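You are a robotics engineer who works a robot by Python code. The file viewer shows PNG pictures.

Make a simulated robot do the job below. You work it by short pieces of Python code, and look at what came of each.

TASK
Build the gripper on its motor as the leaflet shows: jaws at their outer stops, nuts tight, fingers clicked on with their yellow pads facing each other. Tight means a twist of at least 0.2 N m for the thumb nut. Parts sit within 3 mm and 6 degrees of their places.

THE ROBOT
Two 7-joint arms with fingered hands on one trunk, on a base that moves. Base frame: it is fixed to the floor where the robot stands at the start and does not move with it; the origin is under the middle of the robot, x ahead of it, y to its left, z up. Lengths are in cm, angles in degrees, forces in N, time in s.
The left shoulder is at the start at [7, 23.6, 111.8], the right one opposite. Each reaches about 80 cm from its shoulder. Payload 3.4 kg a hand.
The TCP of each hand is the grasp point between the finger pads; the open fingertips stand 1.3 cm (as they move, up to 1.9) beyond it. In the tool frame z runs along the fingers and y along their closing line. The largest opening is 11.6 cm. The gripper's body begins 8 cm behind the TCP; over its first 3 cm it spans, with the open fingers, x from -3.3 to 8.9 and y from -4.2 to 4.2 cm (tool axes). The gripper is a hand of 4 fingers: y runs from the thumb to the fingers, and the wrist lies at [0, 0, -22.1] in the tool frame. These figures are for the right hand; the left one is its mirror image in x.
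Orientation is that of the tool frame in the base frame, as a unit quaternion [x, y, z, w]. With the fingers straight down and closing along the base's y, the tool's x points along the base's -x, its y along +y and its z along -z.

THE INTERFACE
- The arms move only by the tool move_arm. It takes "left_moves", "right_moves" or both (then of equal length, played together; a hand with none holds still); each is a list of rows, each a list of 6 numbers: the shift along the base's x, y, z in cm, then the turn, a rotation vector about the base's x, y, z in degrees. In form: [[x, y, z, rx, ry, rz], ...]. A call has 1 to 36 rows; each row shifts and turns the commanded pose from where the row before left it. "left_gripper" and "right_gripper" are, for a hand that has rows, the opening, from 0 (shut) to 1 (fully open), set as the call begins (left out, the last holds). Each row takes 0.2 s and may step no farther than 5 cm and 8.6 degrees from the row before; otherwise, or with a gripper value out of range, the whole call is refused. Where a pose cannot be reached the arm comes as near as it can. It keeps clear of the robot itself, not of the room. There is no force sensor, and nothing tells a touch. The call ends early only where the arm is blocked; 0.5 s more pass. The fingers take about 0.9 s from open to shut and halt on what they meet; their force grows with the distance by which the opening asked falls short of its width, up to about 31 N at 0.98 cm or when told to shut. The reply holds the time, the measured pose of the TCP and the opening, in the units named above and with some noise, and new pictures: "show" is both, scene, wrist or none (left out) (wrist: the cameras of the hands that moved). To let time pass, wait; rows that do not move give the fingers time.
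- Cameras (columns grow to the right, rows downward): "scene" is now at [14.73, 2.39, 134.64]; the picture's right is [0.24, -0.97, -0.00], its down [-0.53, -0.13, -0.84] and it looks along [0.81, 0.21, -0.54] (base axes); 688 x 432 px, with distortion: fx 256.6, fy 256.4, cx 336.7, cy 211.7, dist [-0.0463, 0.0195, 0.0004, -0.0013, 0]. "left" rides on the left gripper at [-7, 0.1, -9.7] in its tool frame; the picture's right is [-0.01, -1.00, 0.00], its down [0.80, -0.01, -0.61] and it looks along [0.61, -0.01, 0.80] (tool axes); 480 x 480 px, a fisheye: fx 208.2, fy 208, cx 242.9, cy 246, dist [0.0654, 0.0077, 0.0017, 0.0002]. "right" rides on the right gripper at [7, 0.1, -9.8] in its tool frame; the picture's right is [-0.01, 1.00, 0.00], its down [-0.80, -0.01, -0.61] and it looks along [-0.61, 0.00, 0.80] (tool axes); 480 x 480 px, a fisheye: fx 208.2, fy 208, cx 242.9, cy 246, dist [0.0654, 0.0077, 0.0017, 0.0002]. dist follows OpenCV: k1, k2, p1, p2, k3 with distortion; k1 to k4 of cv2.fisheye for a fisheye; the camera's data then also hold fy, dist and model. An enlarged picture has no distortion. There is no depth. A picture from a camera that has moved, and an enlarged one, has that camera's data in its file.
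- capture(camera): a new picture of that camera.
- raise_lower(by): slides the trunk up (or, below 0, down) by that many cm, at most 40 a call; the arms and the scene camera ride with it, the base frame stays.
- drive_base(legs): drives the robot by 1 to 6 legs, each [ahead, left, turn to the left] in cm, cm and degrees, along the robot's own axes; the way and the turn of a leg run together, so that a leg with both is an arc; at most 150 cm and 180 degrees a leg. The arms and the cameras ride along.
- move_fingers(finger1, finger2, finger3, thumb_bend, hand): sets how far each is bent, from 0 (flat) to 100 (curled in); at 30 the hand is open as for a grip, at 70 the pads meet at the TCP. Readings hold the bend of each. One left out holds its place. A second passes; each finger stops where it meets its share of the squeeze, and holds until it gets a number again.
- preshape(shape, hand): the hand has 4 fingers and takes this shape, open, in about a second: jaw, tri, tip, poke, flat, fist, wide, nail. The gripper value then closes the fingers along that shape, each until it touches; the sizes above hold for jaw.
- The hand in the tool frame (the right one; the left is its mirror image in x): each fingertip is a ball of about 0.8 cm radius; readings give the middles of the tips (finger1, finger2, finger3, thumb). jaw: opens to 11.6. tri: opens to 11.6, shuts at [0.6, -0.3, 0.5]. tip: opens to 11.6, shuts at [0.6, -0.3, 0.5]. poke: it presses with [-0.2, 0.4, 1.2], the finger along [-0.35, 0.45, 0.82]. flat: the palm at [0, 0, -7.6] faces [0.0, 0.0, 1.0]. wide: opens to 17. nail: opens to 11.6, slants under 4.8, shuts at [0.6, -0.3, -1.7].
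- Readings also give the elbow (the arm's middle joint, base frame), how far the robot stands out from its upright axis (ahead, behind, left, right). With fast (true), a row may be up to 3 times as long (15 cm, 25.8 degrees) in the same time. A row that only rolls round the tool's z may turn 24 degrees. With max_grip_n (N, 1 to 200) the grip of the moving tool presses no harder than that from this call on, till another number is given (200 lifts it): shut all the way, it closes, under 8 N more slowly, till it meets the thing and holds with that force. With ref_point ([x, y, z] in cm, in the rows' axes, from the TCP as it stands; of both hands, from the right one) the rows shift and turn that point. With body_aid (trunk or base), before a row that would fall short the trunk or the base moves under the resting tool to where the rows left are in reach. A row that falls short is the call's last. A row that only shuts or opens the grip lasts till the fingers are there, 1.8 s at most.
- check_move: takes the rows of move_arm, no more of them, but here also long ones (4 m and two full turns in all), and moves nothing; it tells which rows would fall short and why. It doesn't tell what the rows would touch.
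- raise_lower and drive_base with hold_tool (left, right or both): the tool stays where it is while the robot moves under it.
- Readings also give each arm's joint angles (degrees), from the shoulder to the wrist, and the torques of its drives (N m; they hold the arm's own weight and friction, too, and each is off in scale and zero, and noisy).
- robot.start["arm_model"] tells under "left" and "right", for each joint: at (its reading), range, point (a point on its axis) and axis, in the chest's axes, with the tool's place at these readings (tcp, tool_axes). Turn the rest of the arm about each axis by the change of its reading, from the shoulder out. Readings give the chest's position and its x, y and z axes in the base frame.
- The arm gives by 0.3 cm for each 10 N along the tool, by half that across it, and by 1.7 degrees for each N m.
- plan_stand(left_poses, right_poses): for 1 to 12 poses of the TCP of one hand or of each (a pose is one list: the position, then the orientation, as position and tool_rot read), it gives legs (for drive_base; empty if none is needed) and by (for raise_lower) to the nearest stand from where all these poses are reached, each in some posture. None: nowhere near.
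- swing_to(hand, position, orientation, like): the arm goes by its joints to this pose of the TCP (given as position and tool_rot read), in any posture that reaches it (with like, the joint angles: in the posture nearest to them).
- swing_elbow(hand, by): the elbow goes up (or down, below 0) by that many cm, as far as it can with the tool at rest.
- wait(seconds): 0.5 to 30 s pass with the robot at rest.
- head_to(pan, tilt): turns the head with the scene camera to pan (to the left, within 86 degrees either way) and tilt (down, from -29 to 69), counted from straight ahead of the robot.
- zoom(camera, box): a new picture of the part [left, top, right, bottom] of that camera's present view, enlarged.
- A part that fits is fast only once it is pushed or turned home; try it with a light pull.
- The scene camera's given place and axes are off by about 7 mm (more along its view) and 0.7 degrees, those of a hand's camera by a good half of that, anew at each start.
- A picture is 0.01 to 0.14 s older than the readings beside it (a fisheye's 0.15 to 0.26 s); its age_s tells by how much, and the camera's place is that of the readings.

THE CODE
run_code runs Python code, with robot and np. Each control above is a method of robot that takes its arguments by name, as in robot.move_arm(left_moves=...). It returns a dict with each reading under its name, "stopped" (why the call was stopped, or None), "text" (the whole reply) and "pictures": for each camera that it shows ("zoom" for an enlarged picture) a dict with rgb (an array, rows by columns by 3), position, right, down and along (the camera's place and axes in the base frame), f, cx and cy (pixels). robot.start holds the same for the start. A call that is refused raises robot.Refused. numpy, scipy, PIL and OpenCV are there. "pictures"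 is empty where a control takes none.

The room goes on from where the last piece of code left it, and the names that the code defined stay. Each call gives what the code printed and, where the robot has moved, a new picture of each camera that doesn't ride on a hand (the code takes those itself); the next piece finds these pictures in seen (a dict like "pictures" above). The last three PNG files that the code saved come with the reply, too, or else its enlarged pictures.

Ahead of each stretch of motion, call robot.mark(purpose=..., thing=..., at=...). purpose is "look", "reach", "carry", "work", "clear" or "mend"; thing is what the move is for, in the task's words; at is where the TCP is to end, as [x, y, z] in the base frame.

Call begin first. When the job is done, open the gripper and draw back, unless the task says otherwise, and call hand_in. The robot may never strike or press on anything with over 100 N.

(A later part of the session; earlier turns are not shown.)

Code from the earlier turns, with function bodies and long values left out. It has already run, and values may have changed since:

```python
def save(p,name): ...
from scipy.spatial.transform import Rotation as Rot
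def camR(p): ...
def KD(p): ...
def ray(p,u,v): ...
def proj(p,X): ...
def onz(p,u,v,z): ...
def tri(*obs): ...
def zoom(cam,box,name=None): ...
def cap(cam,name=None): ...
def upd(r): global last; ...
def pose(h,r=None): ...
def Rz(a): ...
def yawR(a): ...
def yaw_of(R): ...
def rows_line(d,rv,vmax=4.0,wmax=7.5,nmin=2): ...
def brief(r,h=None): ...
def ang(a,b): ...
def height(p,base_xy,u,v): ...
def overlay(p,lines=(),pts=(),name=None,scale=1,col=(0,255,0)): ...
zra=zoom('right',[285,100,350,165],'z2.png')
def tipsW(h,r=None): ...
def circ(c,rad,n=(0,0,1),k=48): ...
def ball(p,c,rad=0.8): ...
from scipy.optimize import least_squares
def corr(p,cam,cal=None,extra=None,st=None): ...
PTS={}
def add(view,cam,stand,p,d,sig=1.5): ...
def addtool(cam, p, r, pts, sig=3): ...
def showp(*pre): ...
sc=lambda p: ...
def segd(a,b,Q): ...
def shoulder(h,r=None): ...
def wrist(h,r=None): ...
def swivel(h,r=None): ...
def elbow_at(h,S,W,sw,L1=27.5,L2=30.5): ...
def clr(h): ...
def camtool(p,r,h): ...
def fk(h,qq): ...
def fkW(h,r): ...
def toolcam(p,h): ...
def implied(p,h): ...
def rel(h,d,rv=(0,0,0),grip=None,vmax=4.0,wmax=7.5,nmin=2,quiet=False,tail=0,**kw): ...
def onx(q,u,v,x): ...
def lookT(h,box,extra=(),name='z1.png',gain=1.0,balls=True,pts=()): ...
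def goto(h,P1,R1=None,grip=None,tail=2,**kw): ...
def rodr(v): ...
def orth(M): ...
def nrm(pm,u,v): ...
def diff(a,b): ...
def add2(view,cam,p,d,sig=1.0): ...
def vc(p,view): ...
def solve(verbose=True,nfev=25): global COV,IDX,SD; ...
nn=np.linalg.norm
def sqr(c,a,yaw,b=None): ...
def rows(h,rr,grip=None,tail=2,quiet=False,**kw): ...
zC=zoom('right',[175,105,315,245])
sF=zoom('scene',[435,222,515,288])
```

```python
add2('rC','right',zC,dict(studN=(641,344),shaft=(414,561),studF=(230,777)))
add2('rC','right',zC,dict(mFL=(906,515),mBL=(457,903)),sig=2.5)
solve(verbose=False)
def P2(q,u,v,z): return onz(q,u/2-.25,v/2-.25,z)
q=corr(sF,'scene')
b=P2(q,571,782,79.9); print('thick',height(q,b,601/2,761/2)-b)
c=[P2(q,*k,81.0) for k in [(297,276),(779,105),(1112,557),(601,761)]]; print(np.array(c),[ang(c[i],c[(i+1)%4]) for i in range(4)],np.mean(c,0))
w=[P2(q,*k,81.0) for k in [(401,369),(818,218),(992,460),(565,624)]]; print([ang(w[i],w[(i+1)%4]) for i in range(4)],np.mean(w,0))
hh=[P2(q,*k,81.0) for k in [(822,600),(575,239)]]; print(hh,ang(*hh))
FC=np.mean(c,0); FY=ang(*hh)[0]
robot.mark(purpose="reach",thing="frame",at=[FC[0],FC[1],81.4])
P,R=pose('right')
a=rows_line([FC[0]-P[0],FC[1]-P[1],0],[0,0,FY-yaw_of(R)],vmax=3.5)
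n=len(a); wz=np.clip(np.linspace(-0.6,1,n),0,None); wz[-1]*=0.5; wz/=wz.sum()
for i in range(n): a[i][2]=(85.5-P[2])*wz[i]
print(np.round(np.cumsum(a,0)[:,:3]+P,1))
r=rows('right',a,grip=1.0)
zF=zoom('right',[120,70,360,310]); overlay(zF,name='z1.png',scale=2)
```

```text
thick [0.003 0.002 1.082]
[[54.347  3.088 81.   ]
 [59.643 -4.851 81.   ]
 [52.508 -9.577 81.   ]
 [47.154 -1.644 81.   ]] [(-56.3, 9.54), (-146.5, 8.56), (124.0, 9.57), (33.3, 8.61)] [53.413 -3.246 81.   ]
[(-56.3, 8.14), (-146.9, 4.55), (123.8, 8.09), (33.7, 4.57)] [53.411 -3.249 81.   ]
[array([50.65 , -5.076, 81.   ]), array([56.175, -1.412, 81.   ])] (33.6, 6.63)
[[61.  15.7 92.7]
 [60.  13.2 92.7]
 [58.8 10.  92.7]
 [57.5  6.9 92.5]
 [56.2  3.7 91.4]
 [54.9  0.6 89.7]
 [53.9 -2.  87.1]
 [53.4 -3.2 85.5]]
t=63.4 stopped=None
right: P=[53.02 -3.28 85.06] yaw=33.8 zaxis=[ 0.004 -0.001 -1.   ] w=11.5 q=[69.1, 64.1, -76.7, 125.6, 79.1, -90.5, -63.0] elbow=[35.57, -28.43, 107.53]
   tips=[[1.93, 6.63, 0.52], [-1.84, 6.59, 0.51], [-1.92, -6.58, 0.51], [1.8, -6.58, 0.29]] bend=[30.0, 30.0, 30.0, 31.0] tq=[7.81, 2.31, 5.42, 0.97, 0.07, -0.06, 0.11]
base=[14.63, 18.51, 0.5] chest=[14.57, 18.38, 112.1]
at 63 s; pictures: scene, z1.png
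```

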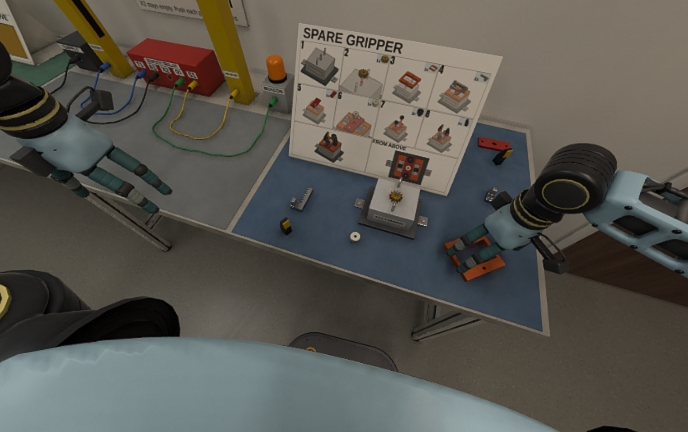

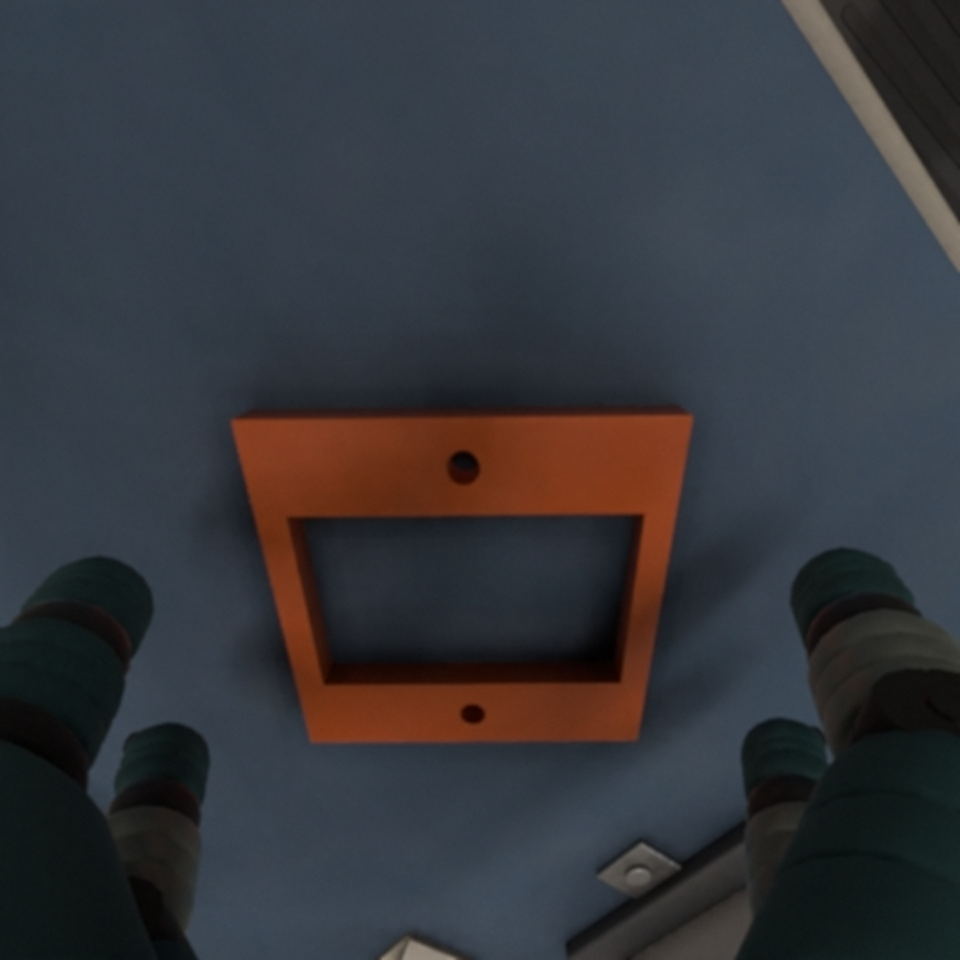

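```python
def pnp(q,model,px2,x0,flat=None,sig_t=0.3,free_scale=False):
    # q: camera (tool or world axes); model Nx3 ; px2 in 2x pixels; x0=(x,y,z,rx,ry,rz)
    model=np.array(model,float); px=np.array(px2,float)/2-.25; x0=np.array(x0,float)
    def f(x):
        X=x[:3]+(Rot.from_euler('z',x[5],degrees=True)*Rot.from_rotvec([x[3],x[4],0],degrees=True)).apply(model)
        return np.r_[(proj(q,X)-px).ravel(),(x[3:5]-x0[3:5])/sig_t]
    s=least_squares(f,x0); sd=np.sqrt(np.diag(np.linalg.inv(s.jac.T@s.jac)))
    print('pose',s.x,'+-',sd,'rms',np.sqrt(np.mean(s.fun[:-2]**2)).round(2)); return s.x
# tool frame: +x toward the camera, +y picture right, +z down
FR=[(4.25,-4.75,0),(4.25,4.75,0),(-4.25,4.75,0),(-4.25,-4.75,0),(3.3,0,0),(-3.3,0,0),(2.27,-4.04,0),(2.27,4.04,0),(-2.27,4.04,0),(-2.27,-4.04,0)]
q=toolcam(zF,'right')
x=pnp(q,FR,[(232,418),(693,415),(638,741),(310,743),(463.5,468),(473,714),(288,518),(644,515),(620,682),(325,684)],[0,0,4,0,0,0])
print(implied(zF,'right')[0])
```

```text
pose [-0.065 -0.229  4.087 -0.021  0.003  0.125] +- [0.02  0.016 0.044 0.275 0.266 0.184] rms 0.52
[53.066 -3.51  85.004]
at 63 s; pictures: none, as the robot has not moved
```

```python
P,R=pose('right')
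r=rel('right',R.apply([-0.065,-0.229,0])+[0,0,-3.83],[0,0,-0.1],vmax=1.2,grip=0.93,tail=2)
zF2=zoom('right',[120,90,360,330]); overlay(zF2,name='z1.png',scale=2)
```

```text
t=65.1 stopped=None
right: P=[53.23 -3.47 81.46] yaw=33.4 zaxis=[-0.003 -0.005 -1.   ] w=10.78 q=[65.2, 63.0, -79.2, 122.8, 74.4, -86.5, -63.8] elbow=[35.4, -28.03, 106.41]
   tips=[[1.9, 6.26, 0.53], [-1.94, 6.2, 0.5], [-1.92, -6.17, 0.5], [1.76, -6.15, 0.49]] bend=[33.0, 33.0, 33.0, 33.0] tq=[7.6, 2.56, 5.44, 1.77, 0.0, 0.03, 0.17]
base=[14.63, 18.51, 0.5] chest=[14.58, 18.39, 112.1]
at 65 s; pictures: scene, z1.png
```

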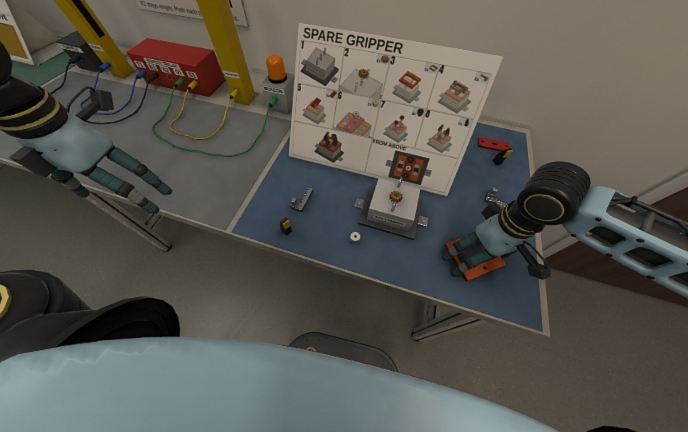

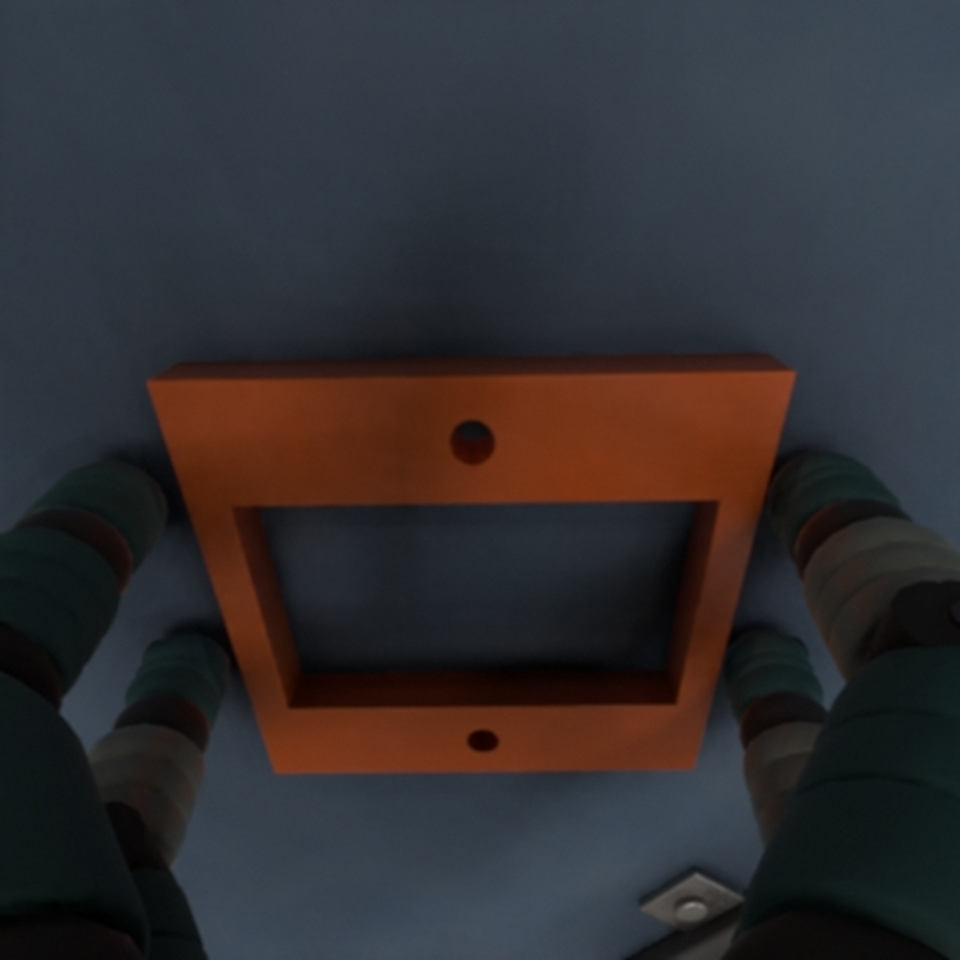

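```python
q=toolcam(zF2,'right')
x=pnp(q,FR,[(147,381),(796,371),(696,769),(275,773),(472.5,442.5),(483,741),(233,507),(719,501),(676,704),(288,708)],[0,0,0.3,0,0,0])
dz=-(x[2]-0.2)
P,R=pose('right')
if dz<-0.06: r=rel('right',R.apply([0,x[1],0])+[0,0,max(dz,-0.35)],quiet=True,tail=0)
r=rows('right',[[0]*6],grip=0.0,tail=0,max_grip_n=6)
r=rows('right',[[0]*6]*3,tail=0,max_grip_n=14)
zF3=zoom('right',[120,90,360,330]); overlay(zF3,name='z1.png',scale=2)
```

```text
pose [-0.188  0.108  0.112 -0.059 -0.095 -0.277] +- [0.015 0.012 0.024 0.242 0.221 0.152] rms 0.46
t=66.6 stopped=None
right: P=[53.22 -3.46 81.46] yaw=33.4 zaxis=[-0.001 -0.004 -1.   ] w=9.23 q=[65.2, 63.0, -79.2, 122.8, 74.4, -86.5, -63.8] elbow=[35.4, -28.03, 106.41]
   tips=[[1.89, 5.44, 0.48], [-1.82, 5.44, 0.48], [-1.86, -5.51, 0.51], [1.82, -5.28, 0.44]] bend=[38.0, 38.0, 39.0, 39.0] tq=[7.9, 2.69, 5.6, 1.62, 0.05, 0.0, 0.2]
base=[14.63, 18.51, 0.5] chest=[14.58, 18.39, 112.1]
t=67.3 stopped=None
right: P=[53.21 -3.46 81.46] yaw=33.4 zaxis=[-0.001 -0.004 -1.   ] w=9.13 q=[65.2, 63.0, -79.2, 122.8, 74.4, -86.5, -63.8] elbow=[35.4, -28.03, 106.41]
   tips=[[1.94, 5.29, 0.5], [-1.89, 5.34, 0.54], [-1.92, -5.33, 0.52], [1.82, -5.28, 0.44]] bend=[39.0, 39.0, 39.0, 39.0] tq=[7.92, 2.19, 5.35, 1.82, -0.1, -0.1, 0.17]
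base=[14.63, 18.51, 0.5] chest=[14.58, 18.39, 112.1]
at 67 s; pictures: scene, z1.png
```

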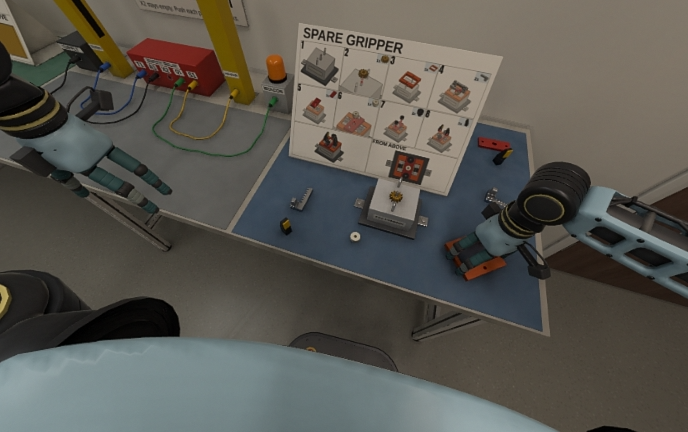

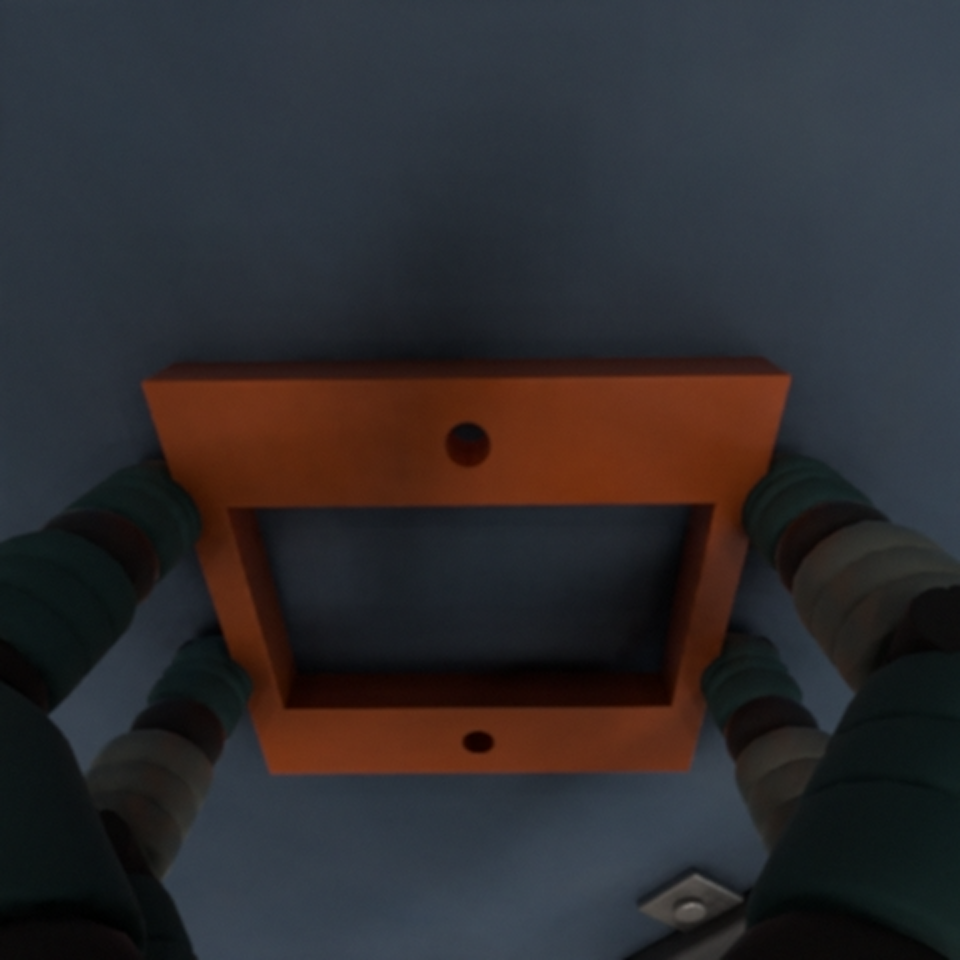

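```python
def path_rows(pts,rv=(0,0,0),vmax=3.5,wmax=7.5,rot_from=0.0,rot_to=1.0,smooth=2,ramp=2.5):
    # pts: offsets from the present pose; corners rounded (Chaikin), eased at both ends
    Q=np.vstack([[0,0,0],np.array(pts,float)])
    for _ in range(smooth+1):
        if len(Q)<3: break
        N=[Q[0]]
        for i in range(len(Q)-1):
            if i>0: N.append(0.75*Q[i]+0.25*Q[i+1])
            if i<len(Q)-2: N.append(0.25*Q[i]+0.75*Q[i+1])
        N.append(Q[-1]); Q=np.array(N)
    s=np.r_[0,np.cumsum(nn(np.diff(Q,axis=0),axis=1))]; L=s[-1]; rv=np.array(rv,float)
    for n in range(2,35):
        w=np.minimum(np.minimum(np.arange(1,n+1),np.arange(n,0,-1))/ramp,1.0); u=np.r_[0,np.cumsum(w)/w.sum()]
        fr=np.clip((u-rot_from)/(rot_to-rot_from),0,1)
        if L*np.diff(u).max()<=vmax and nn(rv)*np.diff(fr).max()<=wmax: break
    X=np.array([np.interp(u*L,s,Q[:,k]) for k in range(3)]).T
    return [list(np.r_[X[i+1]-X[i],rv*(fr[i+1]-fr[i])]) for i in range(n)]
def via(h,pts,yaw=None,dyaw=None,grip=None,tail=2,vmax=3.5,rot_from=0.0,rot_to=1.0,wmax=7.5,**kw):
    P,R=pose(h)
    if dyaw is None: dyaw=0 if yaw is None else (yaw-yaw_of(R)+180)%360-180
    return rows(h,path_rows(np.array(pts,float)-P,[0,0,dyaw],vmax,wmax,rot_from,rot_to),grip=grip,tail=tail,**kw)
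robot.mark(purpose="carry",thing="frame",at=[59.9,15.7,87.3])
MY=ang(PTS['studN'],PTS['studF'])[0]; print(MY,PTS['shaft'])
P,R=pose('right')
r=via('right',[P+[0,0,4],[54.5,1,93],[59.85,15.75,92.3]],yaw=MY,vmax=3,rot_from=0.1)
zG=zoom('right',[140,120,340,300]); overlay(zG,name='z1.png',scale=2)
sG=zoom('scene',[360,160,440,225]); overlay(sG,name='z2.png',scale=2)
```

```text
-4.5 [60.003 15.612 88.372]
t=70.2 stopped=None
right: P=[60.23 15.66 92.47] yaw=-4.5 zaxis=[-0.004 -0.004 -1.   ] w=9.13 q=[82.5, 20.4, -76.8, 93.6, 83.6, -101.1, -13.3] elbow=[48.13, -12.1, 109.11]
   tips=[[1.94, 5.29, 0.5], [-1.89, 5.34, 0.54], [-1.92, -5.33, 0.52], [1.82, -5.28, 0.44]] bend=[39.0, 39.0, 39.0, 39.0] tq=[12.19, -0.05, 6.75, 0.93, 0.03, 0.04, 0.13]
base=[14.63, 18.51, 0.5] chest=[14.61, 18.48, 112.04]
at 70 s; pictures: scene, z1.png, z2.png
```

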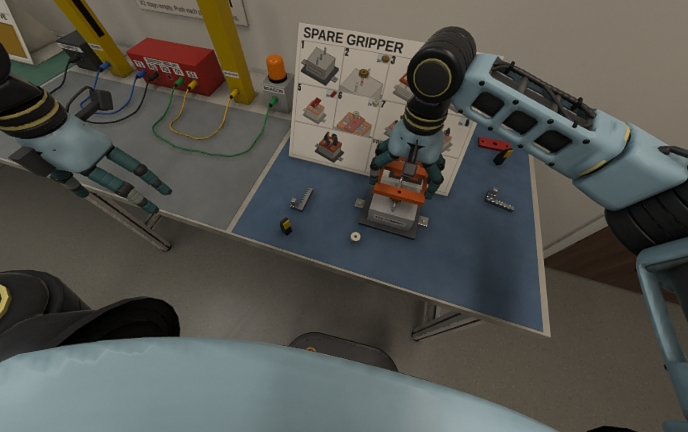

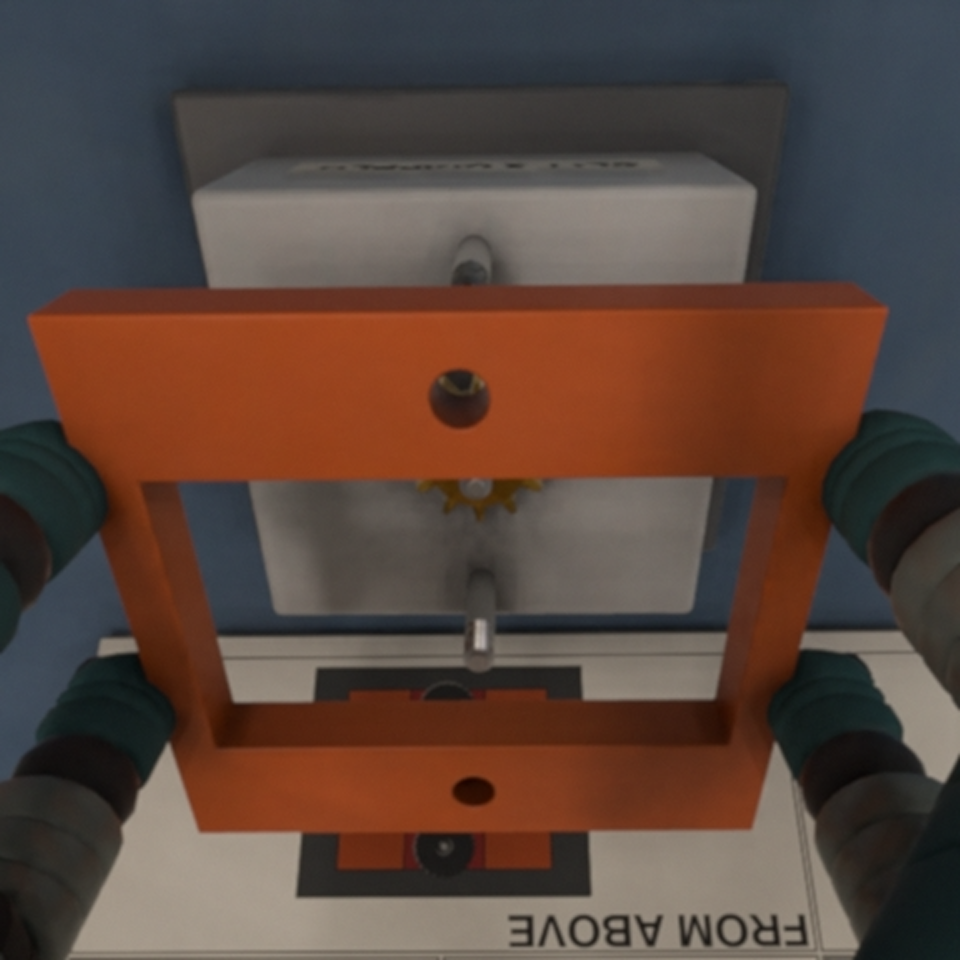

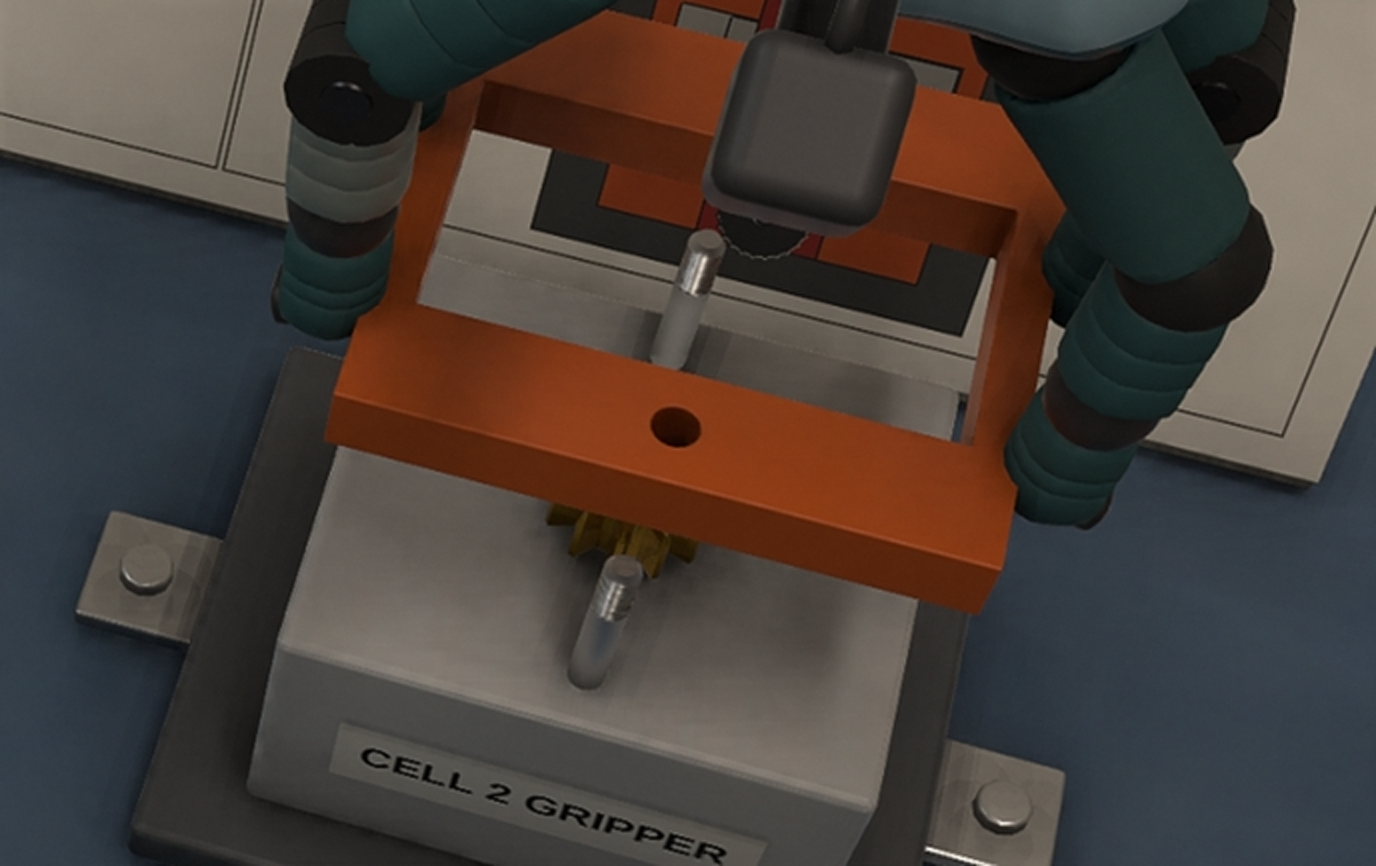

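```python
showp('s','m')
M0=np.array([60.0,15.62,85.92]); MR=Rz(MY).as_matrix()
def MW(X): return M0+np.array(X,float)@MR.T
MOT=dict(studN=(-3.3,0,3.15),studF=(3.3,0,3.15),shaft=(0,0,2.45),mFL=(-4.24,4.74,-0.02),mFR=(-4.24,-4.74,-0.02),mBL=(4.24,4.74,-0.02),mBR=(4.24,-4.74,-0.02),baseN=(-3.3,0,0),baseF=(3.3,0,0))
def PR(x): return (Rot.from_euler('z',x[5],degrees=True)*Rot.from_rotvec([x[3],x[4],0],degrees=True)).as_matrix()
FITC={}
def relfit(views,x0,sig_t=1.0,extra=None,show=True):
    # views: (picture, cam, [(motor point,(u,v),sigma)], [(part point,(u,v),sigma)]) in 2x pixels; result: part pose in the motor's axes
    x0=np.array(x0,float); qs=[corr(v[0],v[1]) for v in views]
    def cam_(i,x): return corr(qs[i],views[i][1],cal=x[6+6*i:12+6*i])
    def f(x,det=False):
        out=[]
        for i,(p,c,mo,po) in enumerate(views):
            q=cam_(i,x)
            X=[MW(MOT[m[0]] if isinstance(m[0],str) else m[0]) for m in mo]+[MW(x[:3]+PR(x)@np.array(m[0],float)) for m in po]
            oo=list(mo)+list(po); e=proj(q,X)-(np.array([m[1] for m in oo],float)/2-.25)
            if det: print(c,'res(2x px)',np.round(2*e,0).astype(int).tolist())
            out.append((e/np.array([m[2] if len(m)>2 else 1.0 for m in oo])[:,None]).ravel())
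            out.append(x[6+6*i:12+6*i]/[.25,.25,.2,.2,.2,.2])
        out.append((x[3:5]-x0[3:5])/sig_t); out.append((x[:3]-x0[:3])/3); out.append([(x[5]-x0[5])/10])
        if extra: out.append(np.atleast_1d(extra(x,[cam_(i,x) for i in range(len(views))])))
        return np.concatenate(out)
    s=least_squares(f,np.r_[x0,np.zeros(6*len(views))],loss='soft_l1',f_scale=2); sd=np.sqrt(np.diag(np.linalg.pinv(s.jac.T@s.jac)))
    if show: f(s.x,True)
    print('part',s.x[:6],'+-',sd[:6]); print('cams',s.x[6:])
    for i,v in enumerate(views): FITC[v[1]]=s.x[6+6*i:12+6*i]
    return s.x[:6]
def fitcam(p,cam): return corr(corr(p,cam),cam,cal=FITC[cam])
# frame model, top face, motor axes
fNR,fNL,fFL,fFR=(-4.25,-4.75,0),(-4.25,4.75,0),(4.25,4.75,0),(4.25,-4.75,0)
wNR,wNL,wFL,wFR=(-2.27,-4.04,0),(-2.27,4.04,0),(2.27,4.04,0),(2.27,-4.04,0)
hN,hF=(-3.3,0,0),(3.3,0,0)
lo=lambda p,t=1.08:(p[0],p[1],p[2]-t)
x=relfit([(zG,'right',[('studF',(479,660)),('shaft',(477,485)),('mFR',(192,195),2),('mFL',(756,188),2),('mBR',(274,614),2),('mBL',(693,612),2)],
  [(fNR,(29,317)),(fNL,(888,307)),(fFL,(753,828)),(fFR,(200,831)),(hN,(459.5,398.5)),(hF,(473.5,791)),(wNR,(140,482)),(wNL,(785,476)),(wFL,(729,743)),(wFR,(216,747)),(lo(fNR),(72,291)),(lo(fNL),(850,283))]),
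 (sG,'scene',[('studN',(624,568)),('studF',(707,242)),('mFL',(277,645),3),('mFR',(875,808),3)],
  [(fNL,(334,395)),(fNR,(1001,571)),(hN,(675.5,426.5)),(wNL,(417,303)),(wNR,(972,446)),(wFR,(1018,211)),(wFL,(484,80)),(lo(fNL),(325,440)),(lo(fNR),(978,614))])],[0,0,6,0,0,0])
```

```text
mBL [64.64  20.063 85.946] +- [0.139 0.12  0.191]
mBR [63.85  10.554 85.947] +- [0.136 0.099 0.191]
mFL [56.119 20.684 85.947] +- [0.106 0.118 0.19 ]
mFR [55.405 11.141 85.943] +- [0.131 0.114 0.191]
shaft [60.003 15.612 88.372] +- [0.106 0.094 0.177]
studF [63.279 15.351 89.093] +- [0.121 0.095 0.172]
studN [56.716 15.873 89.093] +- [0.096 0.094 0.171]
right res(2x px) [[1, 1], [0, 2], [1, -1], [0, 0], [3, -1], [-3, -2], [1, -1], [-3, 0], [-1, 1], [1, 1], [0, -2], [0, 0], [1, -1], [0, -1], [-1, 1], [1, 0], [-3, 1], [3, 0]]
scene res(2x px) [[-1, 1], [1, 0], [1, 2], [-1, 4], [1, -1], [0, -1], [0, 2], [-1, 0], [-1, 0], [0, 0], [1, 0], [1, -1], [0, -2]]
part [ 0.346 -0.063  6.276  0.089  0.108  0.066] +- [0.041 0.019 0.06  0.252 0.234 0.165]
cams [ 0.096  0.05   0.002 -0.116  0.058  0.005  0.023 -0.116  0.274 -0.045  0.003  0.033]
at 70 s; pictures: none, as the robot has not moved
```

```python
def mv(d): return MR@np.array(d,float)
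r=rel('right',mv([-0.346,0.063,-1.7]),[0,0,-0.07],vmax=0.7,tail=3)
zG=zoom('right',[140,120,340,300]); overlay(zG,name='z1.png',scale=2)
sG=zoom('scene',[360,160,440,225]); overlay(sG,name='z2.png',scale=2)
```

```text
t=71.7 stopped=None
right: P=[59.82 15.73 90.88] yaw=-4.5 zaxis=[-0.002 -0.004 -1.   ] w=9.13 q=[80.9, 20.8, -77.8, 94.5, 82.1, -99.7, -12.9] elbow=[47.92, -11.91, 108.74]
   tips=[[1.94, 5.29, 0.5], [-1.89, 5.34, 0.54], [-1.92, -5.33, 0.52], [1.82, -5.28, 0.44]] bend=[39.0, 39.0, 39.0, 39.0] tq=[11.97, 0.23, 6.62, 1.0, 0.1, -0.01, 0.19]
base=[14.63, 18.51, 0.5] chest=[14.62, 18.49, 112.04]
at 72 s; pictures: scene, z1.png, z2.png
```

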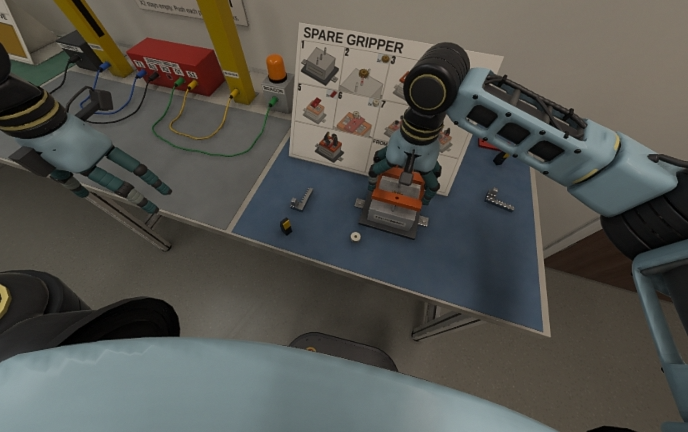

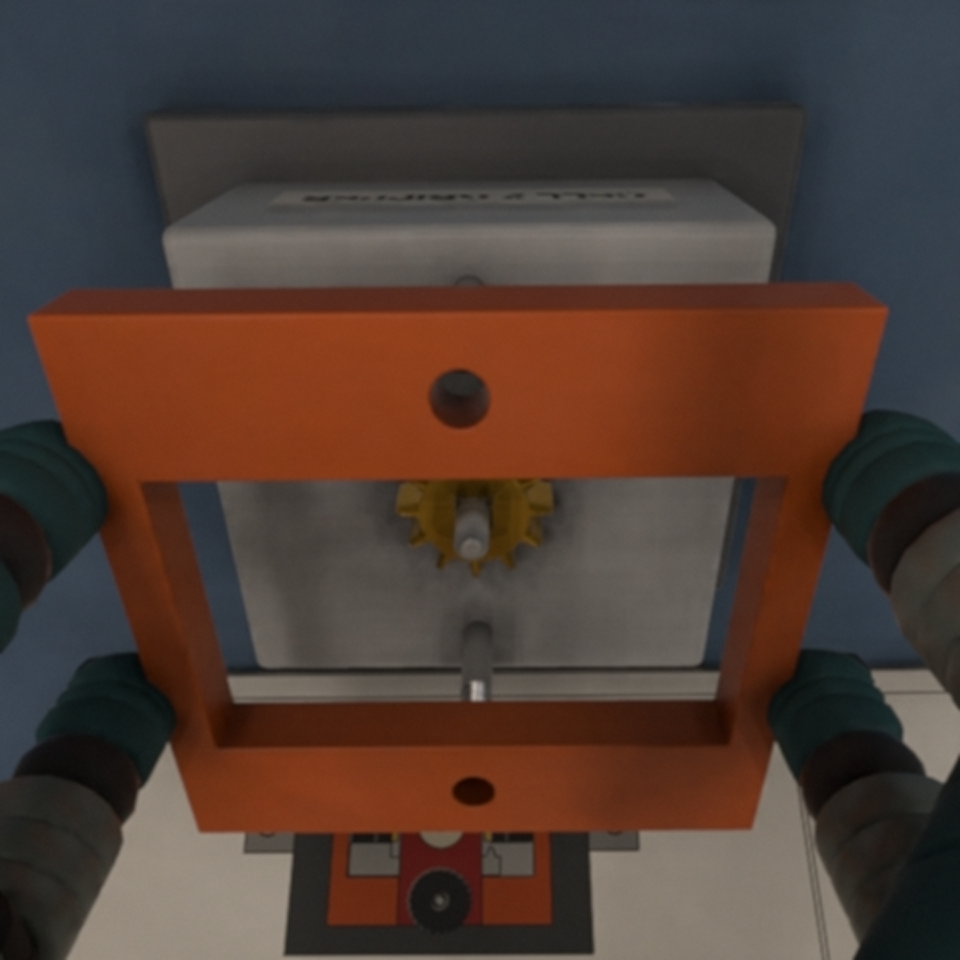

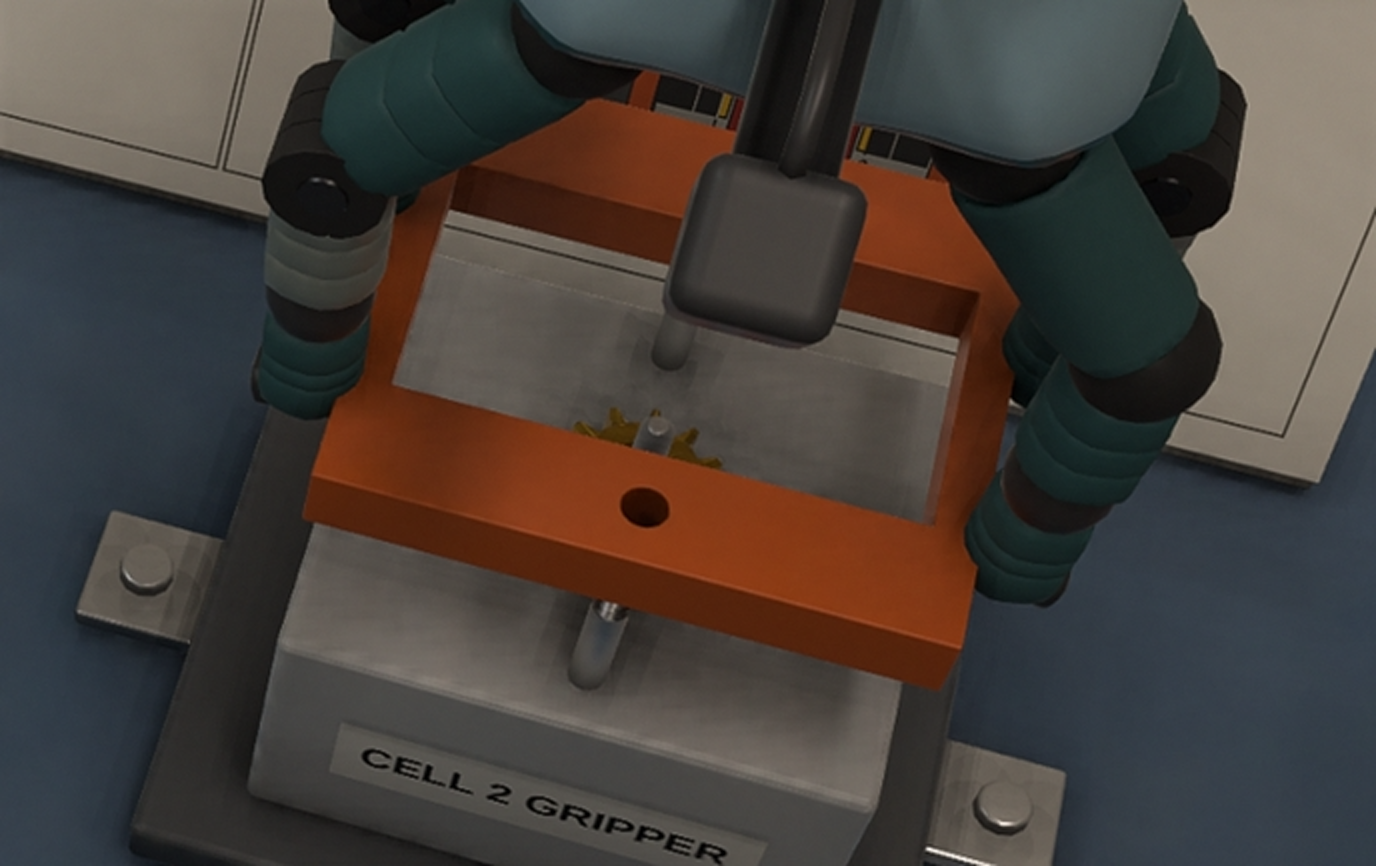

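```python
FRH=[(fNR,(29,317)),(fNL,(888,307)),(fFL,(753,828)),(fFR,(200,831)),(hN,(459.5,398.5)),(hF,(473.5,791)),(wNR,(140,482)),(wNL,(785,476)),(wFL,(729,743)),(wFR,(216,747)),(lo(fNR),(72,291)),(lo(fNL),(850,283))]
x=relfit([(zG,'right',[('shaft',(471,545)),('mFR',(163,235),2),('mFL',(776,228),2),('mBR',(258,668),2),('mBL',(704,666),2),((-3.6,0,0),(469,276),1.5)],FRH),
 (sG,'scene',[('studN',(624,568)),('studF',(707,242)),('shaft',(658,425)),('mFL',(277,645),3),('mFR',(875,808),3)],
  [(fNL,(311,475)),(fNR,(962,648)),(hN,(644.5,507.5)),(wNL,(393,385)),(wNR,(935,523)),(wFR,(980,293)),(wFL,(458,165)),(lo(fNL),(303,518)),(lo(fNR),(940,689))])],[0,0,4.6,0,0,0])
```

```text
right res(2x px) [[1, 4], [1, -2], [-2, -1], [3, -1], [-4, -2], [1, -1], [0, 0], [-2, 0], [-1, 0], [1, 1], [0, -2], [1, 0], [1, -1], [1, -1], [-1, 0], [1, 0], [-3, 1], [3, 0]]
scene res(2x px) [[0, 0], [1, -1], [0, 1], [1, 2], [0, 4], [1, 0], [-1, -1], [0, 1], [-2, 0], [-2, 2], [-1, 0], [2, -1], [1, -1], [1, -2]]
part [ 0.033 -0.003  4.645 -0.056  0.257  0.051] +- [0.036 0.017 0.056 0.257 0.237 0.171]
cams [ 0.021 -0.002 -0.151  0.056  0.02  -0.072  0.029 -0.039  0.307  0.037  0.01   0.106]
at 72 s; pictures: none, as the robot has not moved
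```

```python
robot.mark(purpose="work",thing="frame onto the studs",at=[59.8,15.7,87.3])
r=rows('right',[list(mv([-0.03,0,-0.15]))]+[[0,0,-0.22]]*6,tail=1)
zG=zoom('right',[140,120,340,300]); overlay(zG,name='z1.png',scale=2)
```

```text
t=73.4 stopped=None
right: P=[59.8  15.88 89.45] yaw=-4.5 zaxis=[-0.    -0.004 -1.   ] w=9.11 q=[79.6, 20.9, -78.7, 94.6, 80.7, -98.4, -13.0] elbow=[47.47, -12.19, 107.86]
   tips=[[1.94, 5.29, 0.5], [-1.89, 5.34, 0.54], [-1.92, -5.33, 0.52], [1.82, -5.28, 0.44]] bend=[39.0, 39.0, 39.0, 39.0] tq=[10.3, 0.32, 5.13, 1.31, 0.09, 0.1, 0.12]
base=[14.63, 18.51, 0.5] chest=[14.57, 18.47, 112.05]
at 73 s; pictures: scene, z1.png
```

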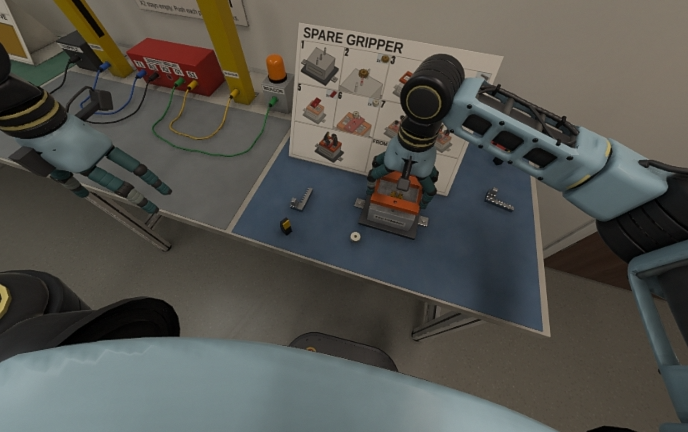

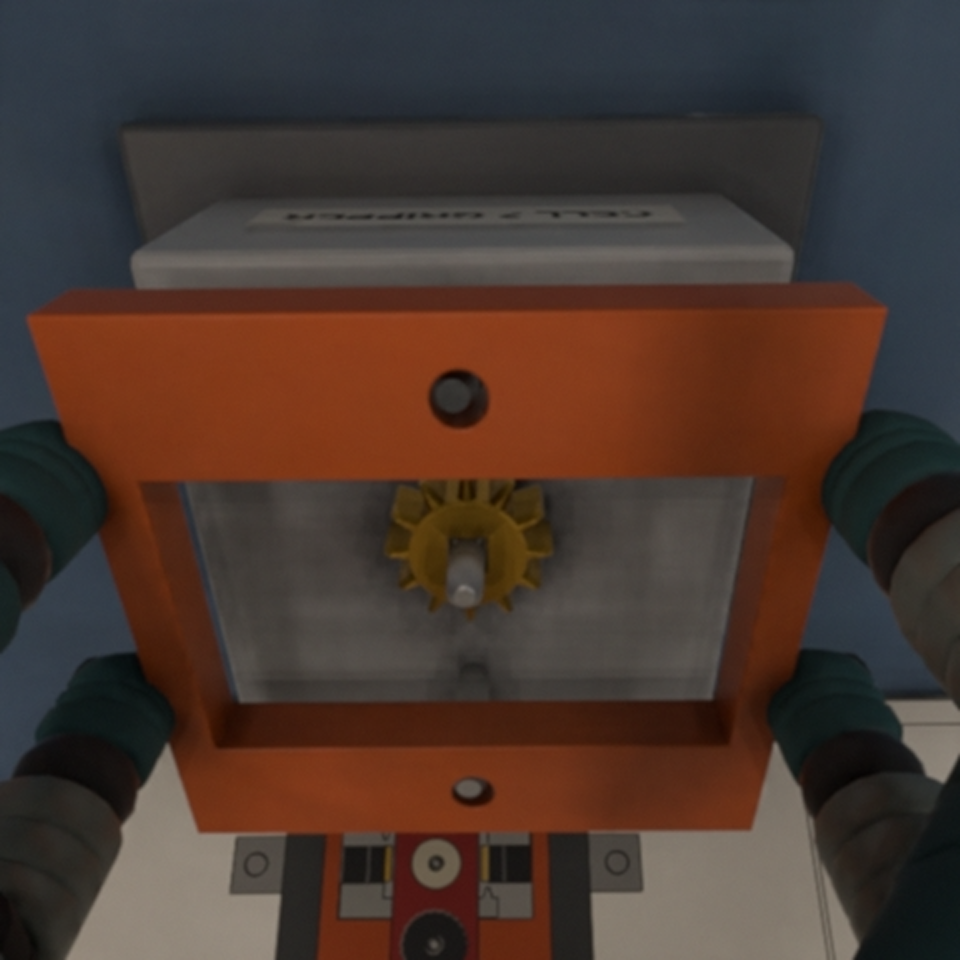

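```python
r=rows('right',[list(mv([0,-0.08,-0.2]))]+[[0,0,-0.3]]*6+[[0,0,-0.17]],tail=2)
zG=zoom('right',[140,120,340,300]); overlay(zG,name='z1.png',scale=2)
sG=zoom('scene',[360,160,440,225],'z2.png')
```

```text
t=75.5 stopped=None
right: P=[59.79 15.87 87.42] yaw=-4.4 zaxis=[-0.002  0.006 -1.   ] w=9.06 q=[77.4, 21.5, -79.8, 94.6, 78.7, -95.9, -13.6] elbow=[47.26, -12.65, 107.07]
   tips=[[1.94, 5.29, 0.5], [-1.89, 5.34, 0.54], [-1.92, -5.33, 0.52], [1.82, -5.28, 0.44]] bend=[39.0, 39.0, 39.0, 39.0] tq=[8.46, 0.62, 3.65, 0.89, -0.04, -0.05, 0.14]
base=[14.63, 18.51, 0.5] chest=[14.58, 18.58, 112.09]
at 76 s; pictures: scene, z1.png, z2.png
```

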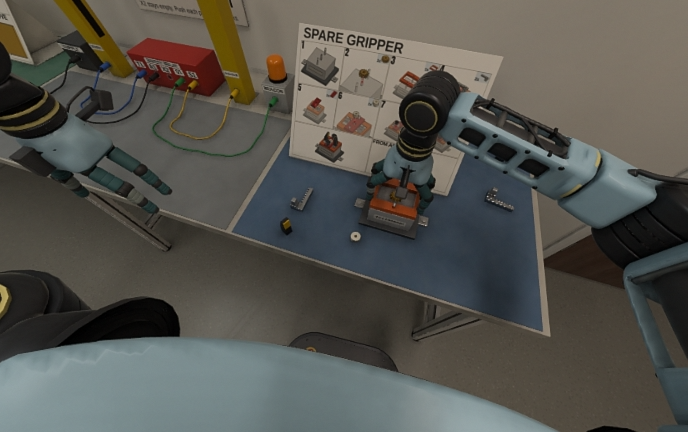

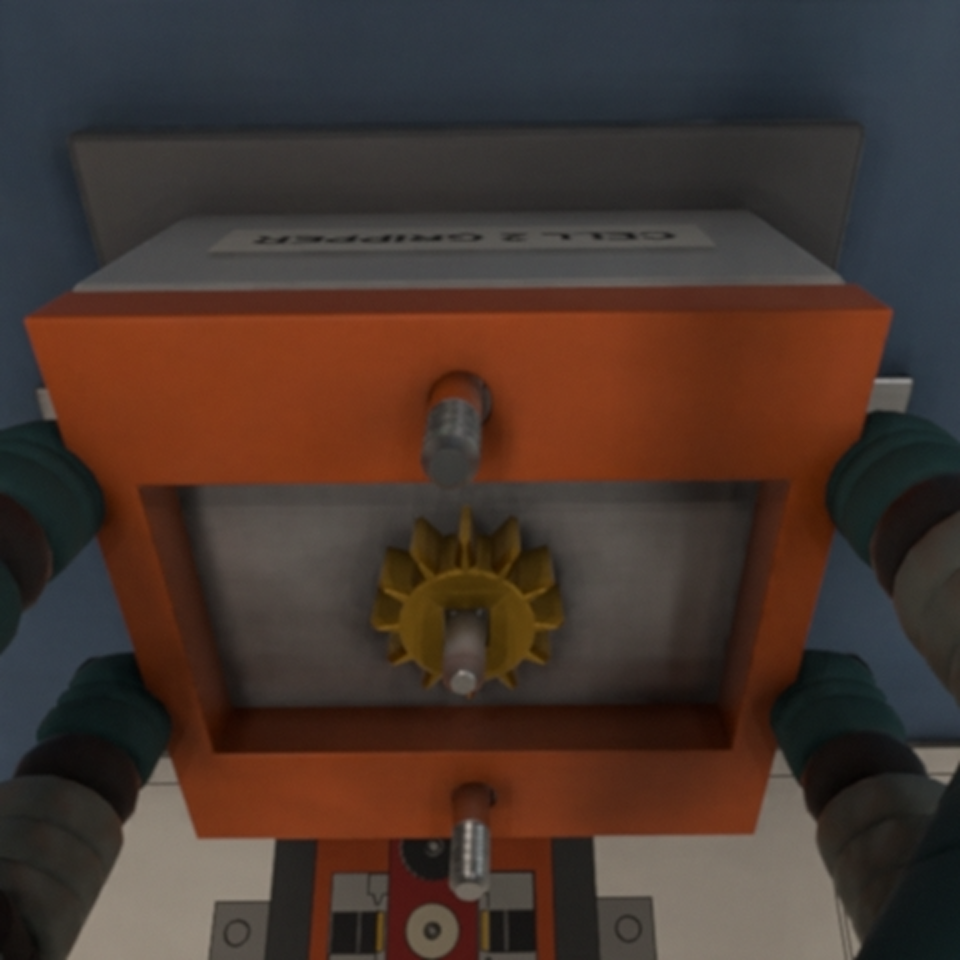

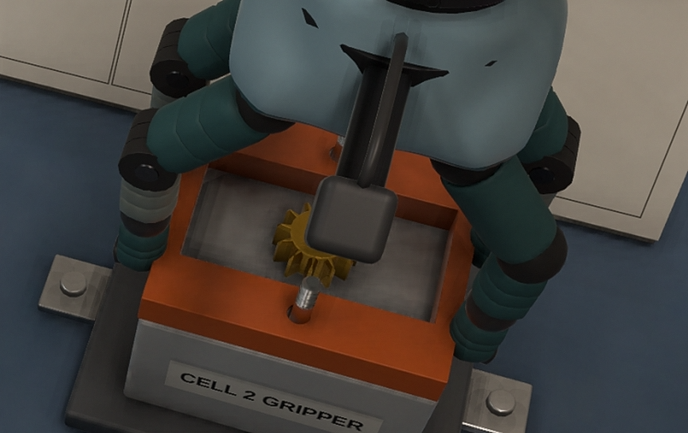

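```python
robot.mark(purpose="clear",thing="frame",at=[59.8,15.8,92])
r=rows('right',[list(mv([0,-0.05,0.08])),[0,0,0.05],[0,0,0],[0,0,0.5],[0,0,1.2],[0,0,1.6],[0,0,1.2]],grip=0.95,tail=2)
zH=zoom('right',[160,120,320,280]); overlay(zH,name='z1.png',scale=2)
sR=zoom('scene',[478,180,522,216]); overlay(sR,name='z2.png',scale=2)
overlay(zra,name='z3.png',scale=2)
```

```text
t=78.1 stopped=None
right: P=[59.68 15.66 91.53] yaw=-4.5 zaxis=[-0.002  0.    -1.   ] w=11.01 q=[80.8, 21.1, -76.6, 95.2, 82.2, -100.7, -12.8] elbow=[47.75, -12.46, 108.75]
   tips=[[1.9, 6.33, 0.4], [-1.93, 6.26, 0.43], [-1.94, -6.29, 0.52], [1.84, -6.42, 0.41]] bend=[32.0, 32.0, 32.0, 32.0] tq=[12.08, 0.14, 6.05, 0.91, 0.08, -0.08, 0.1]
base=[14.63, 18.51, 0.5] chest=[14.67, 18.6, 112.1]
at 78 s; pictures: scene, z1.png, z2.png, z3.png
```

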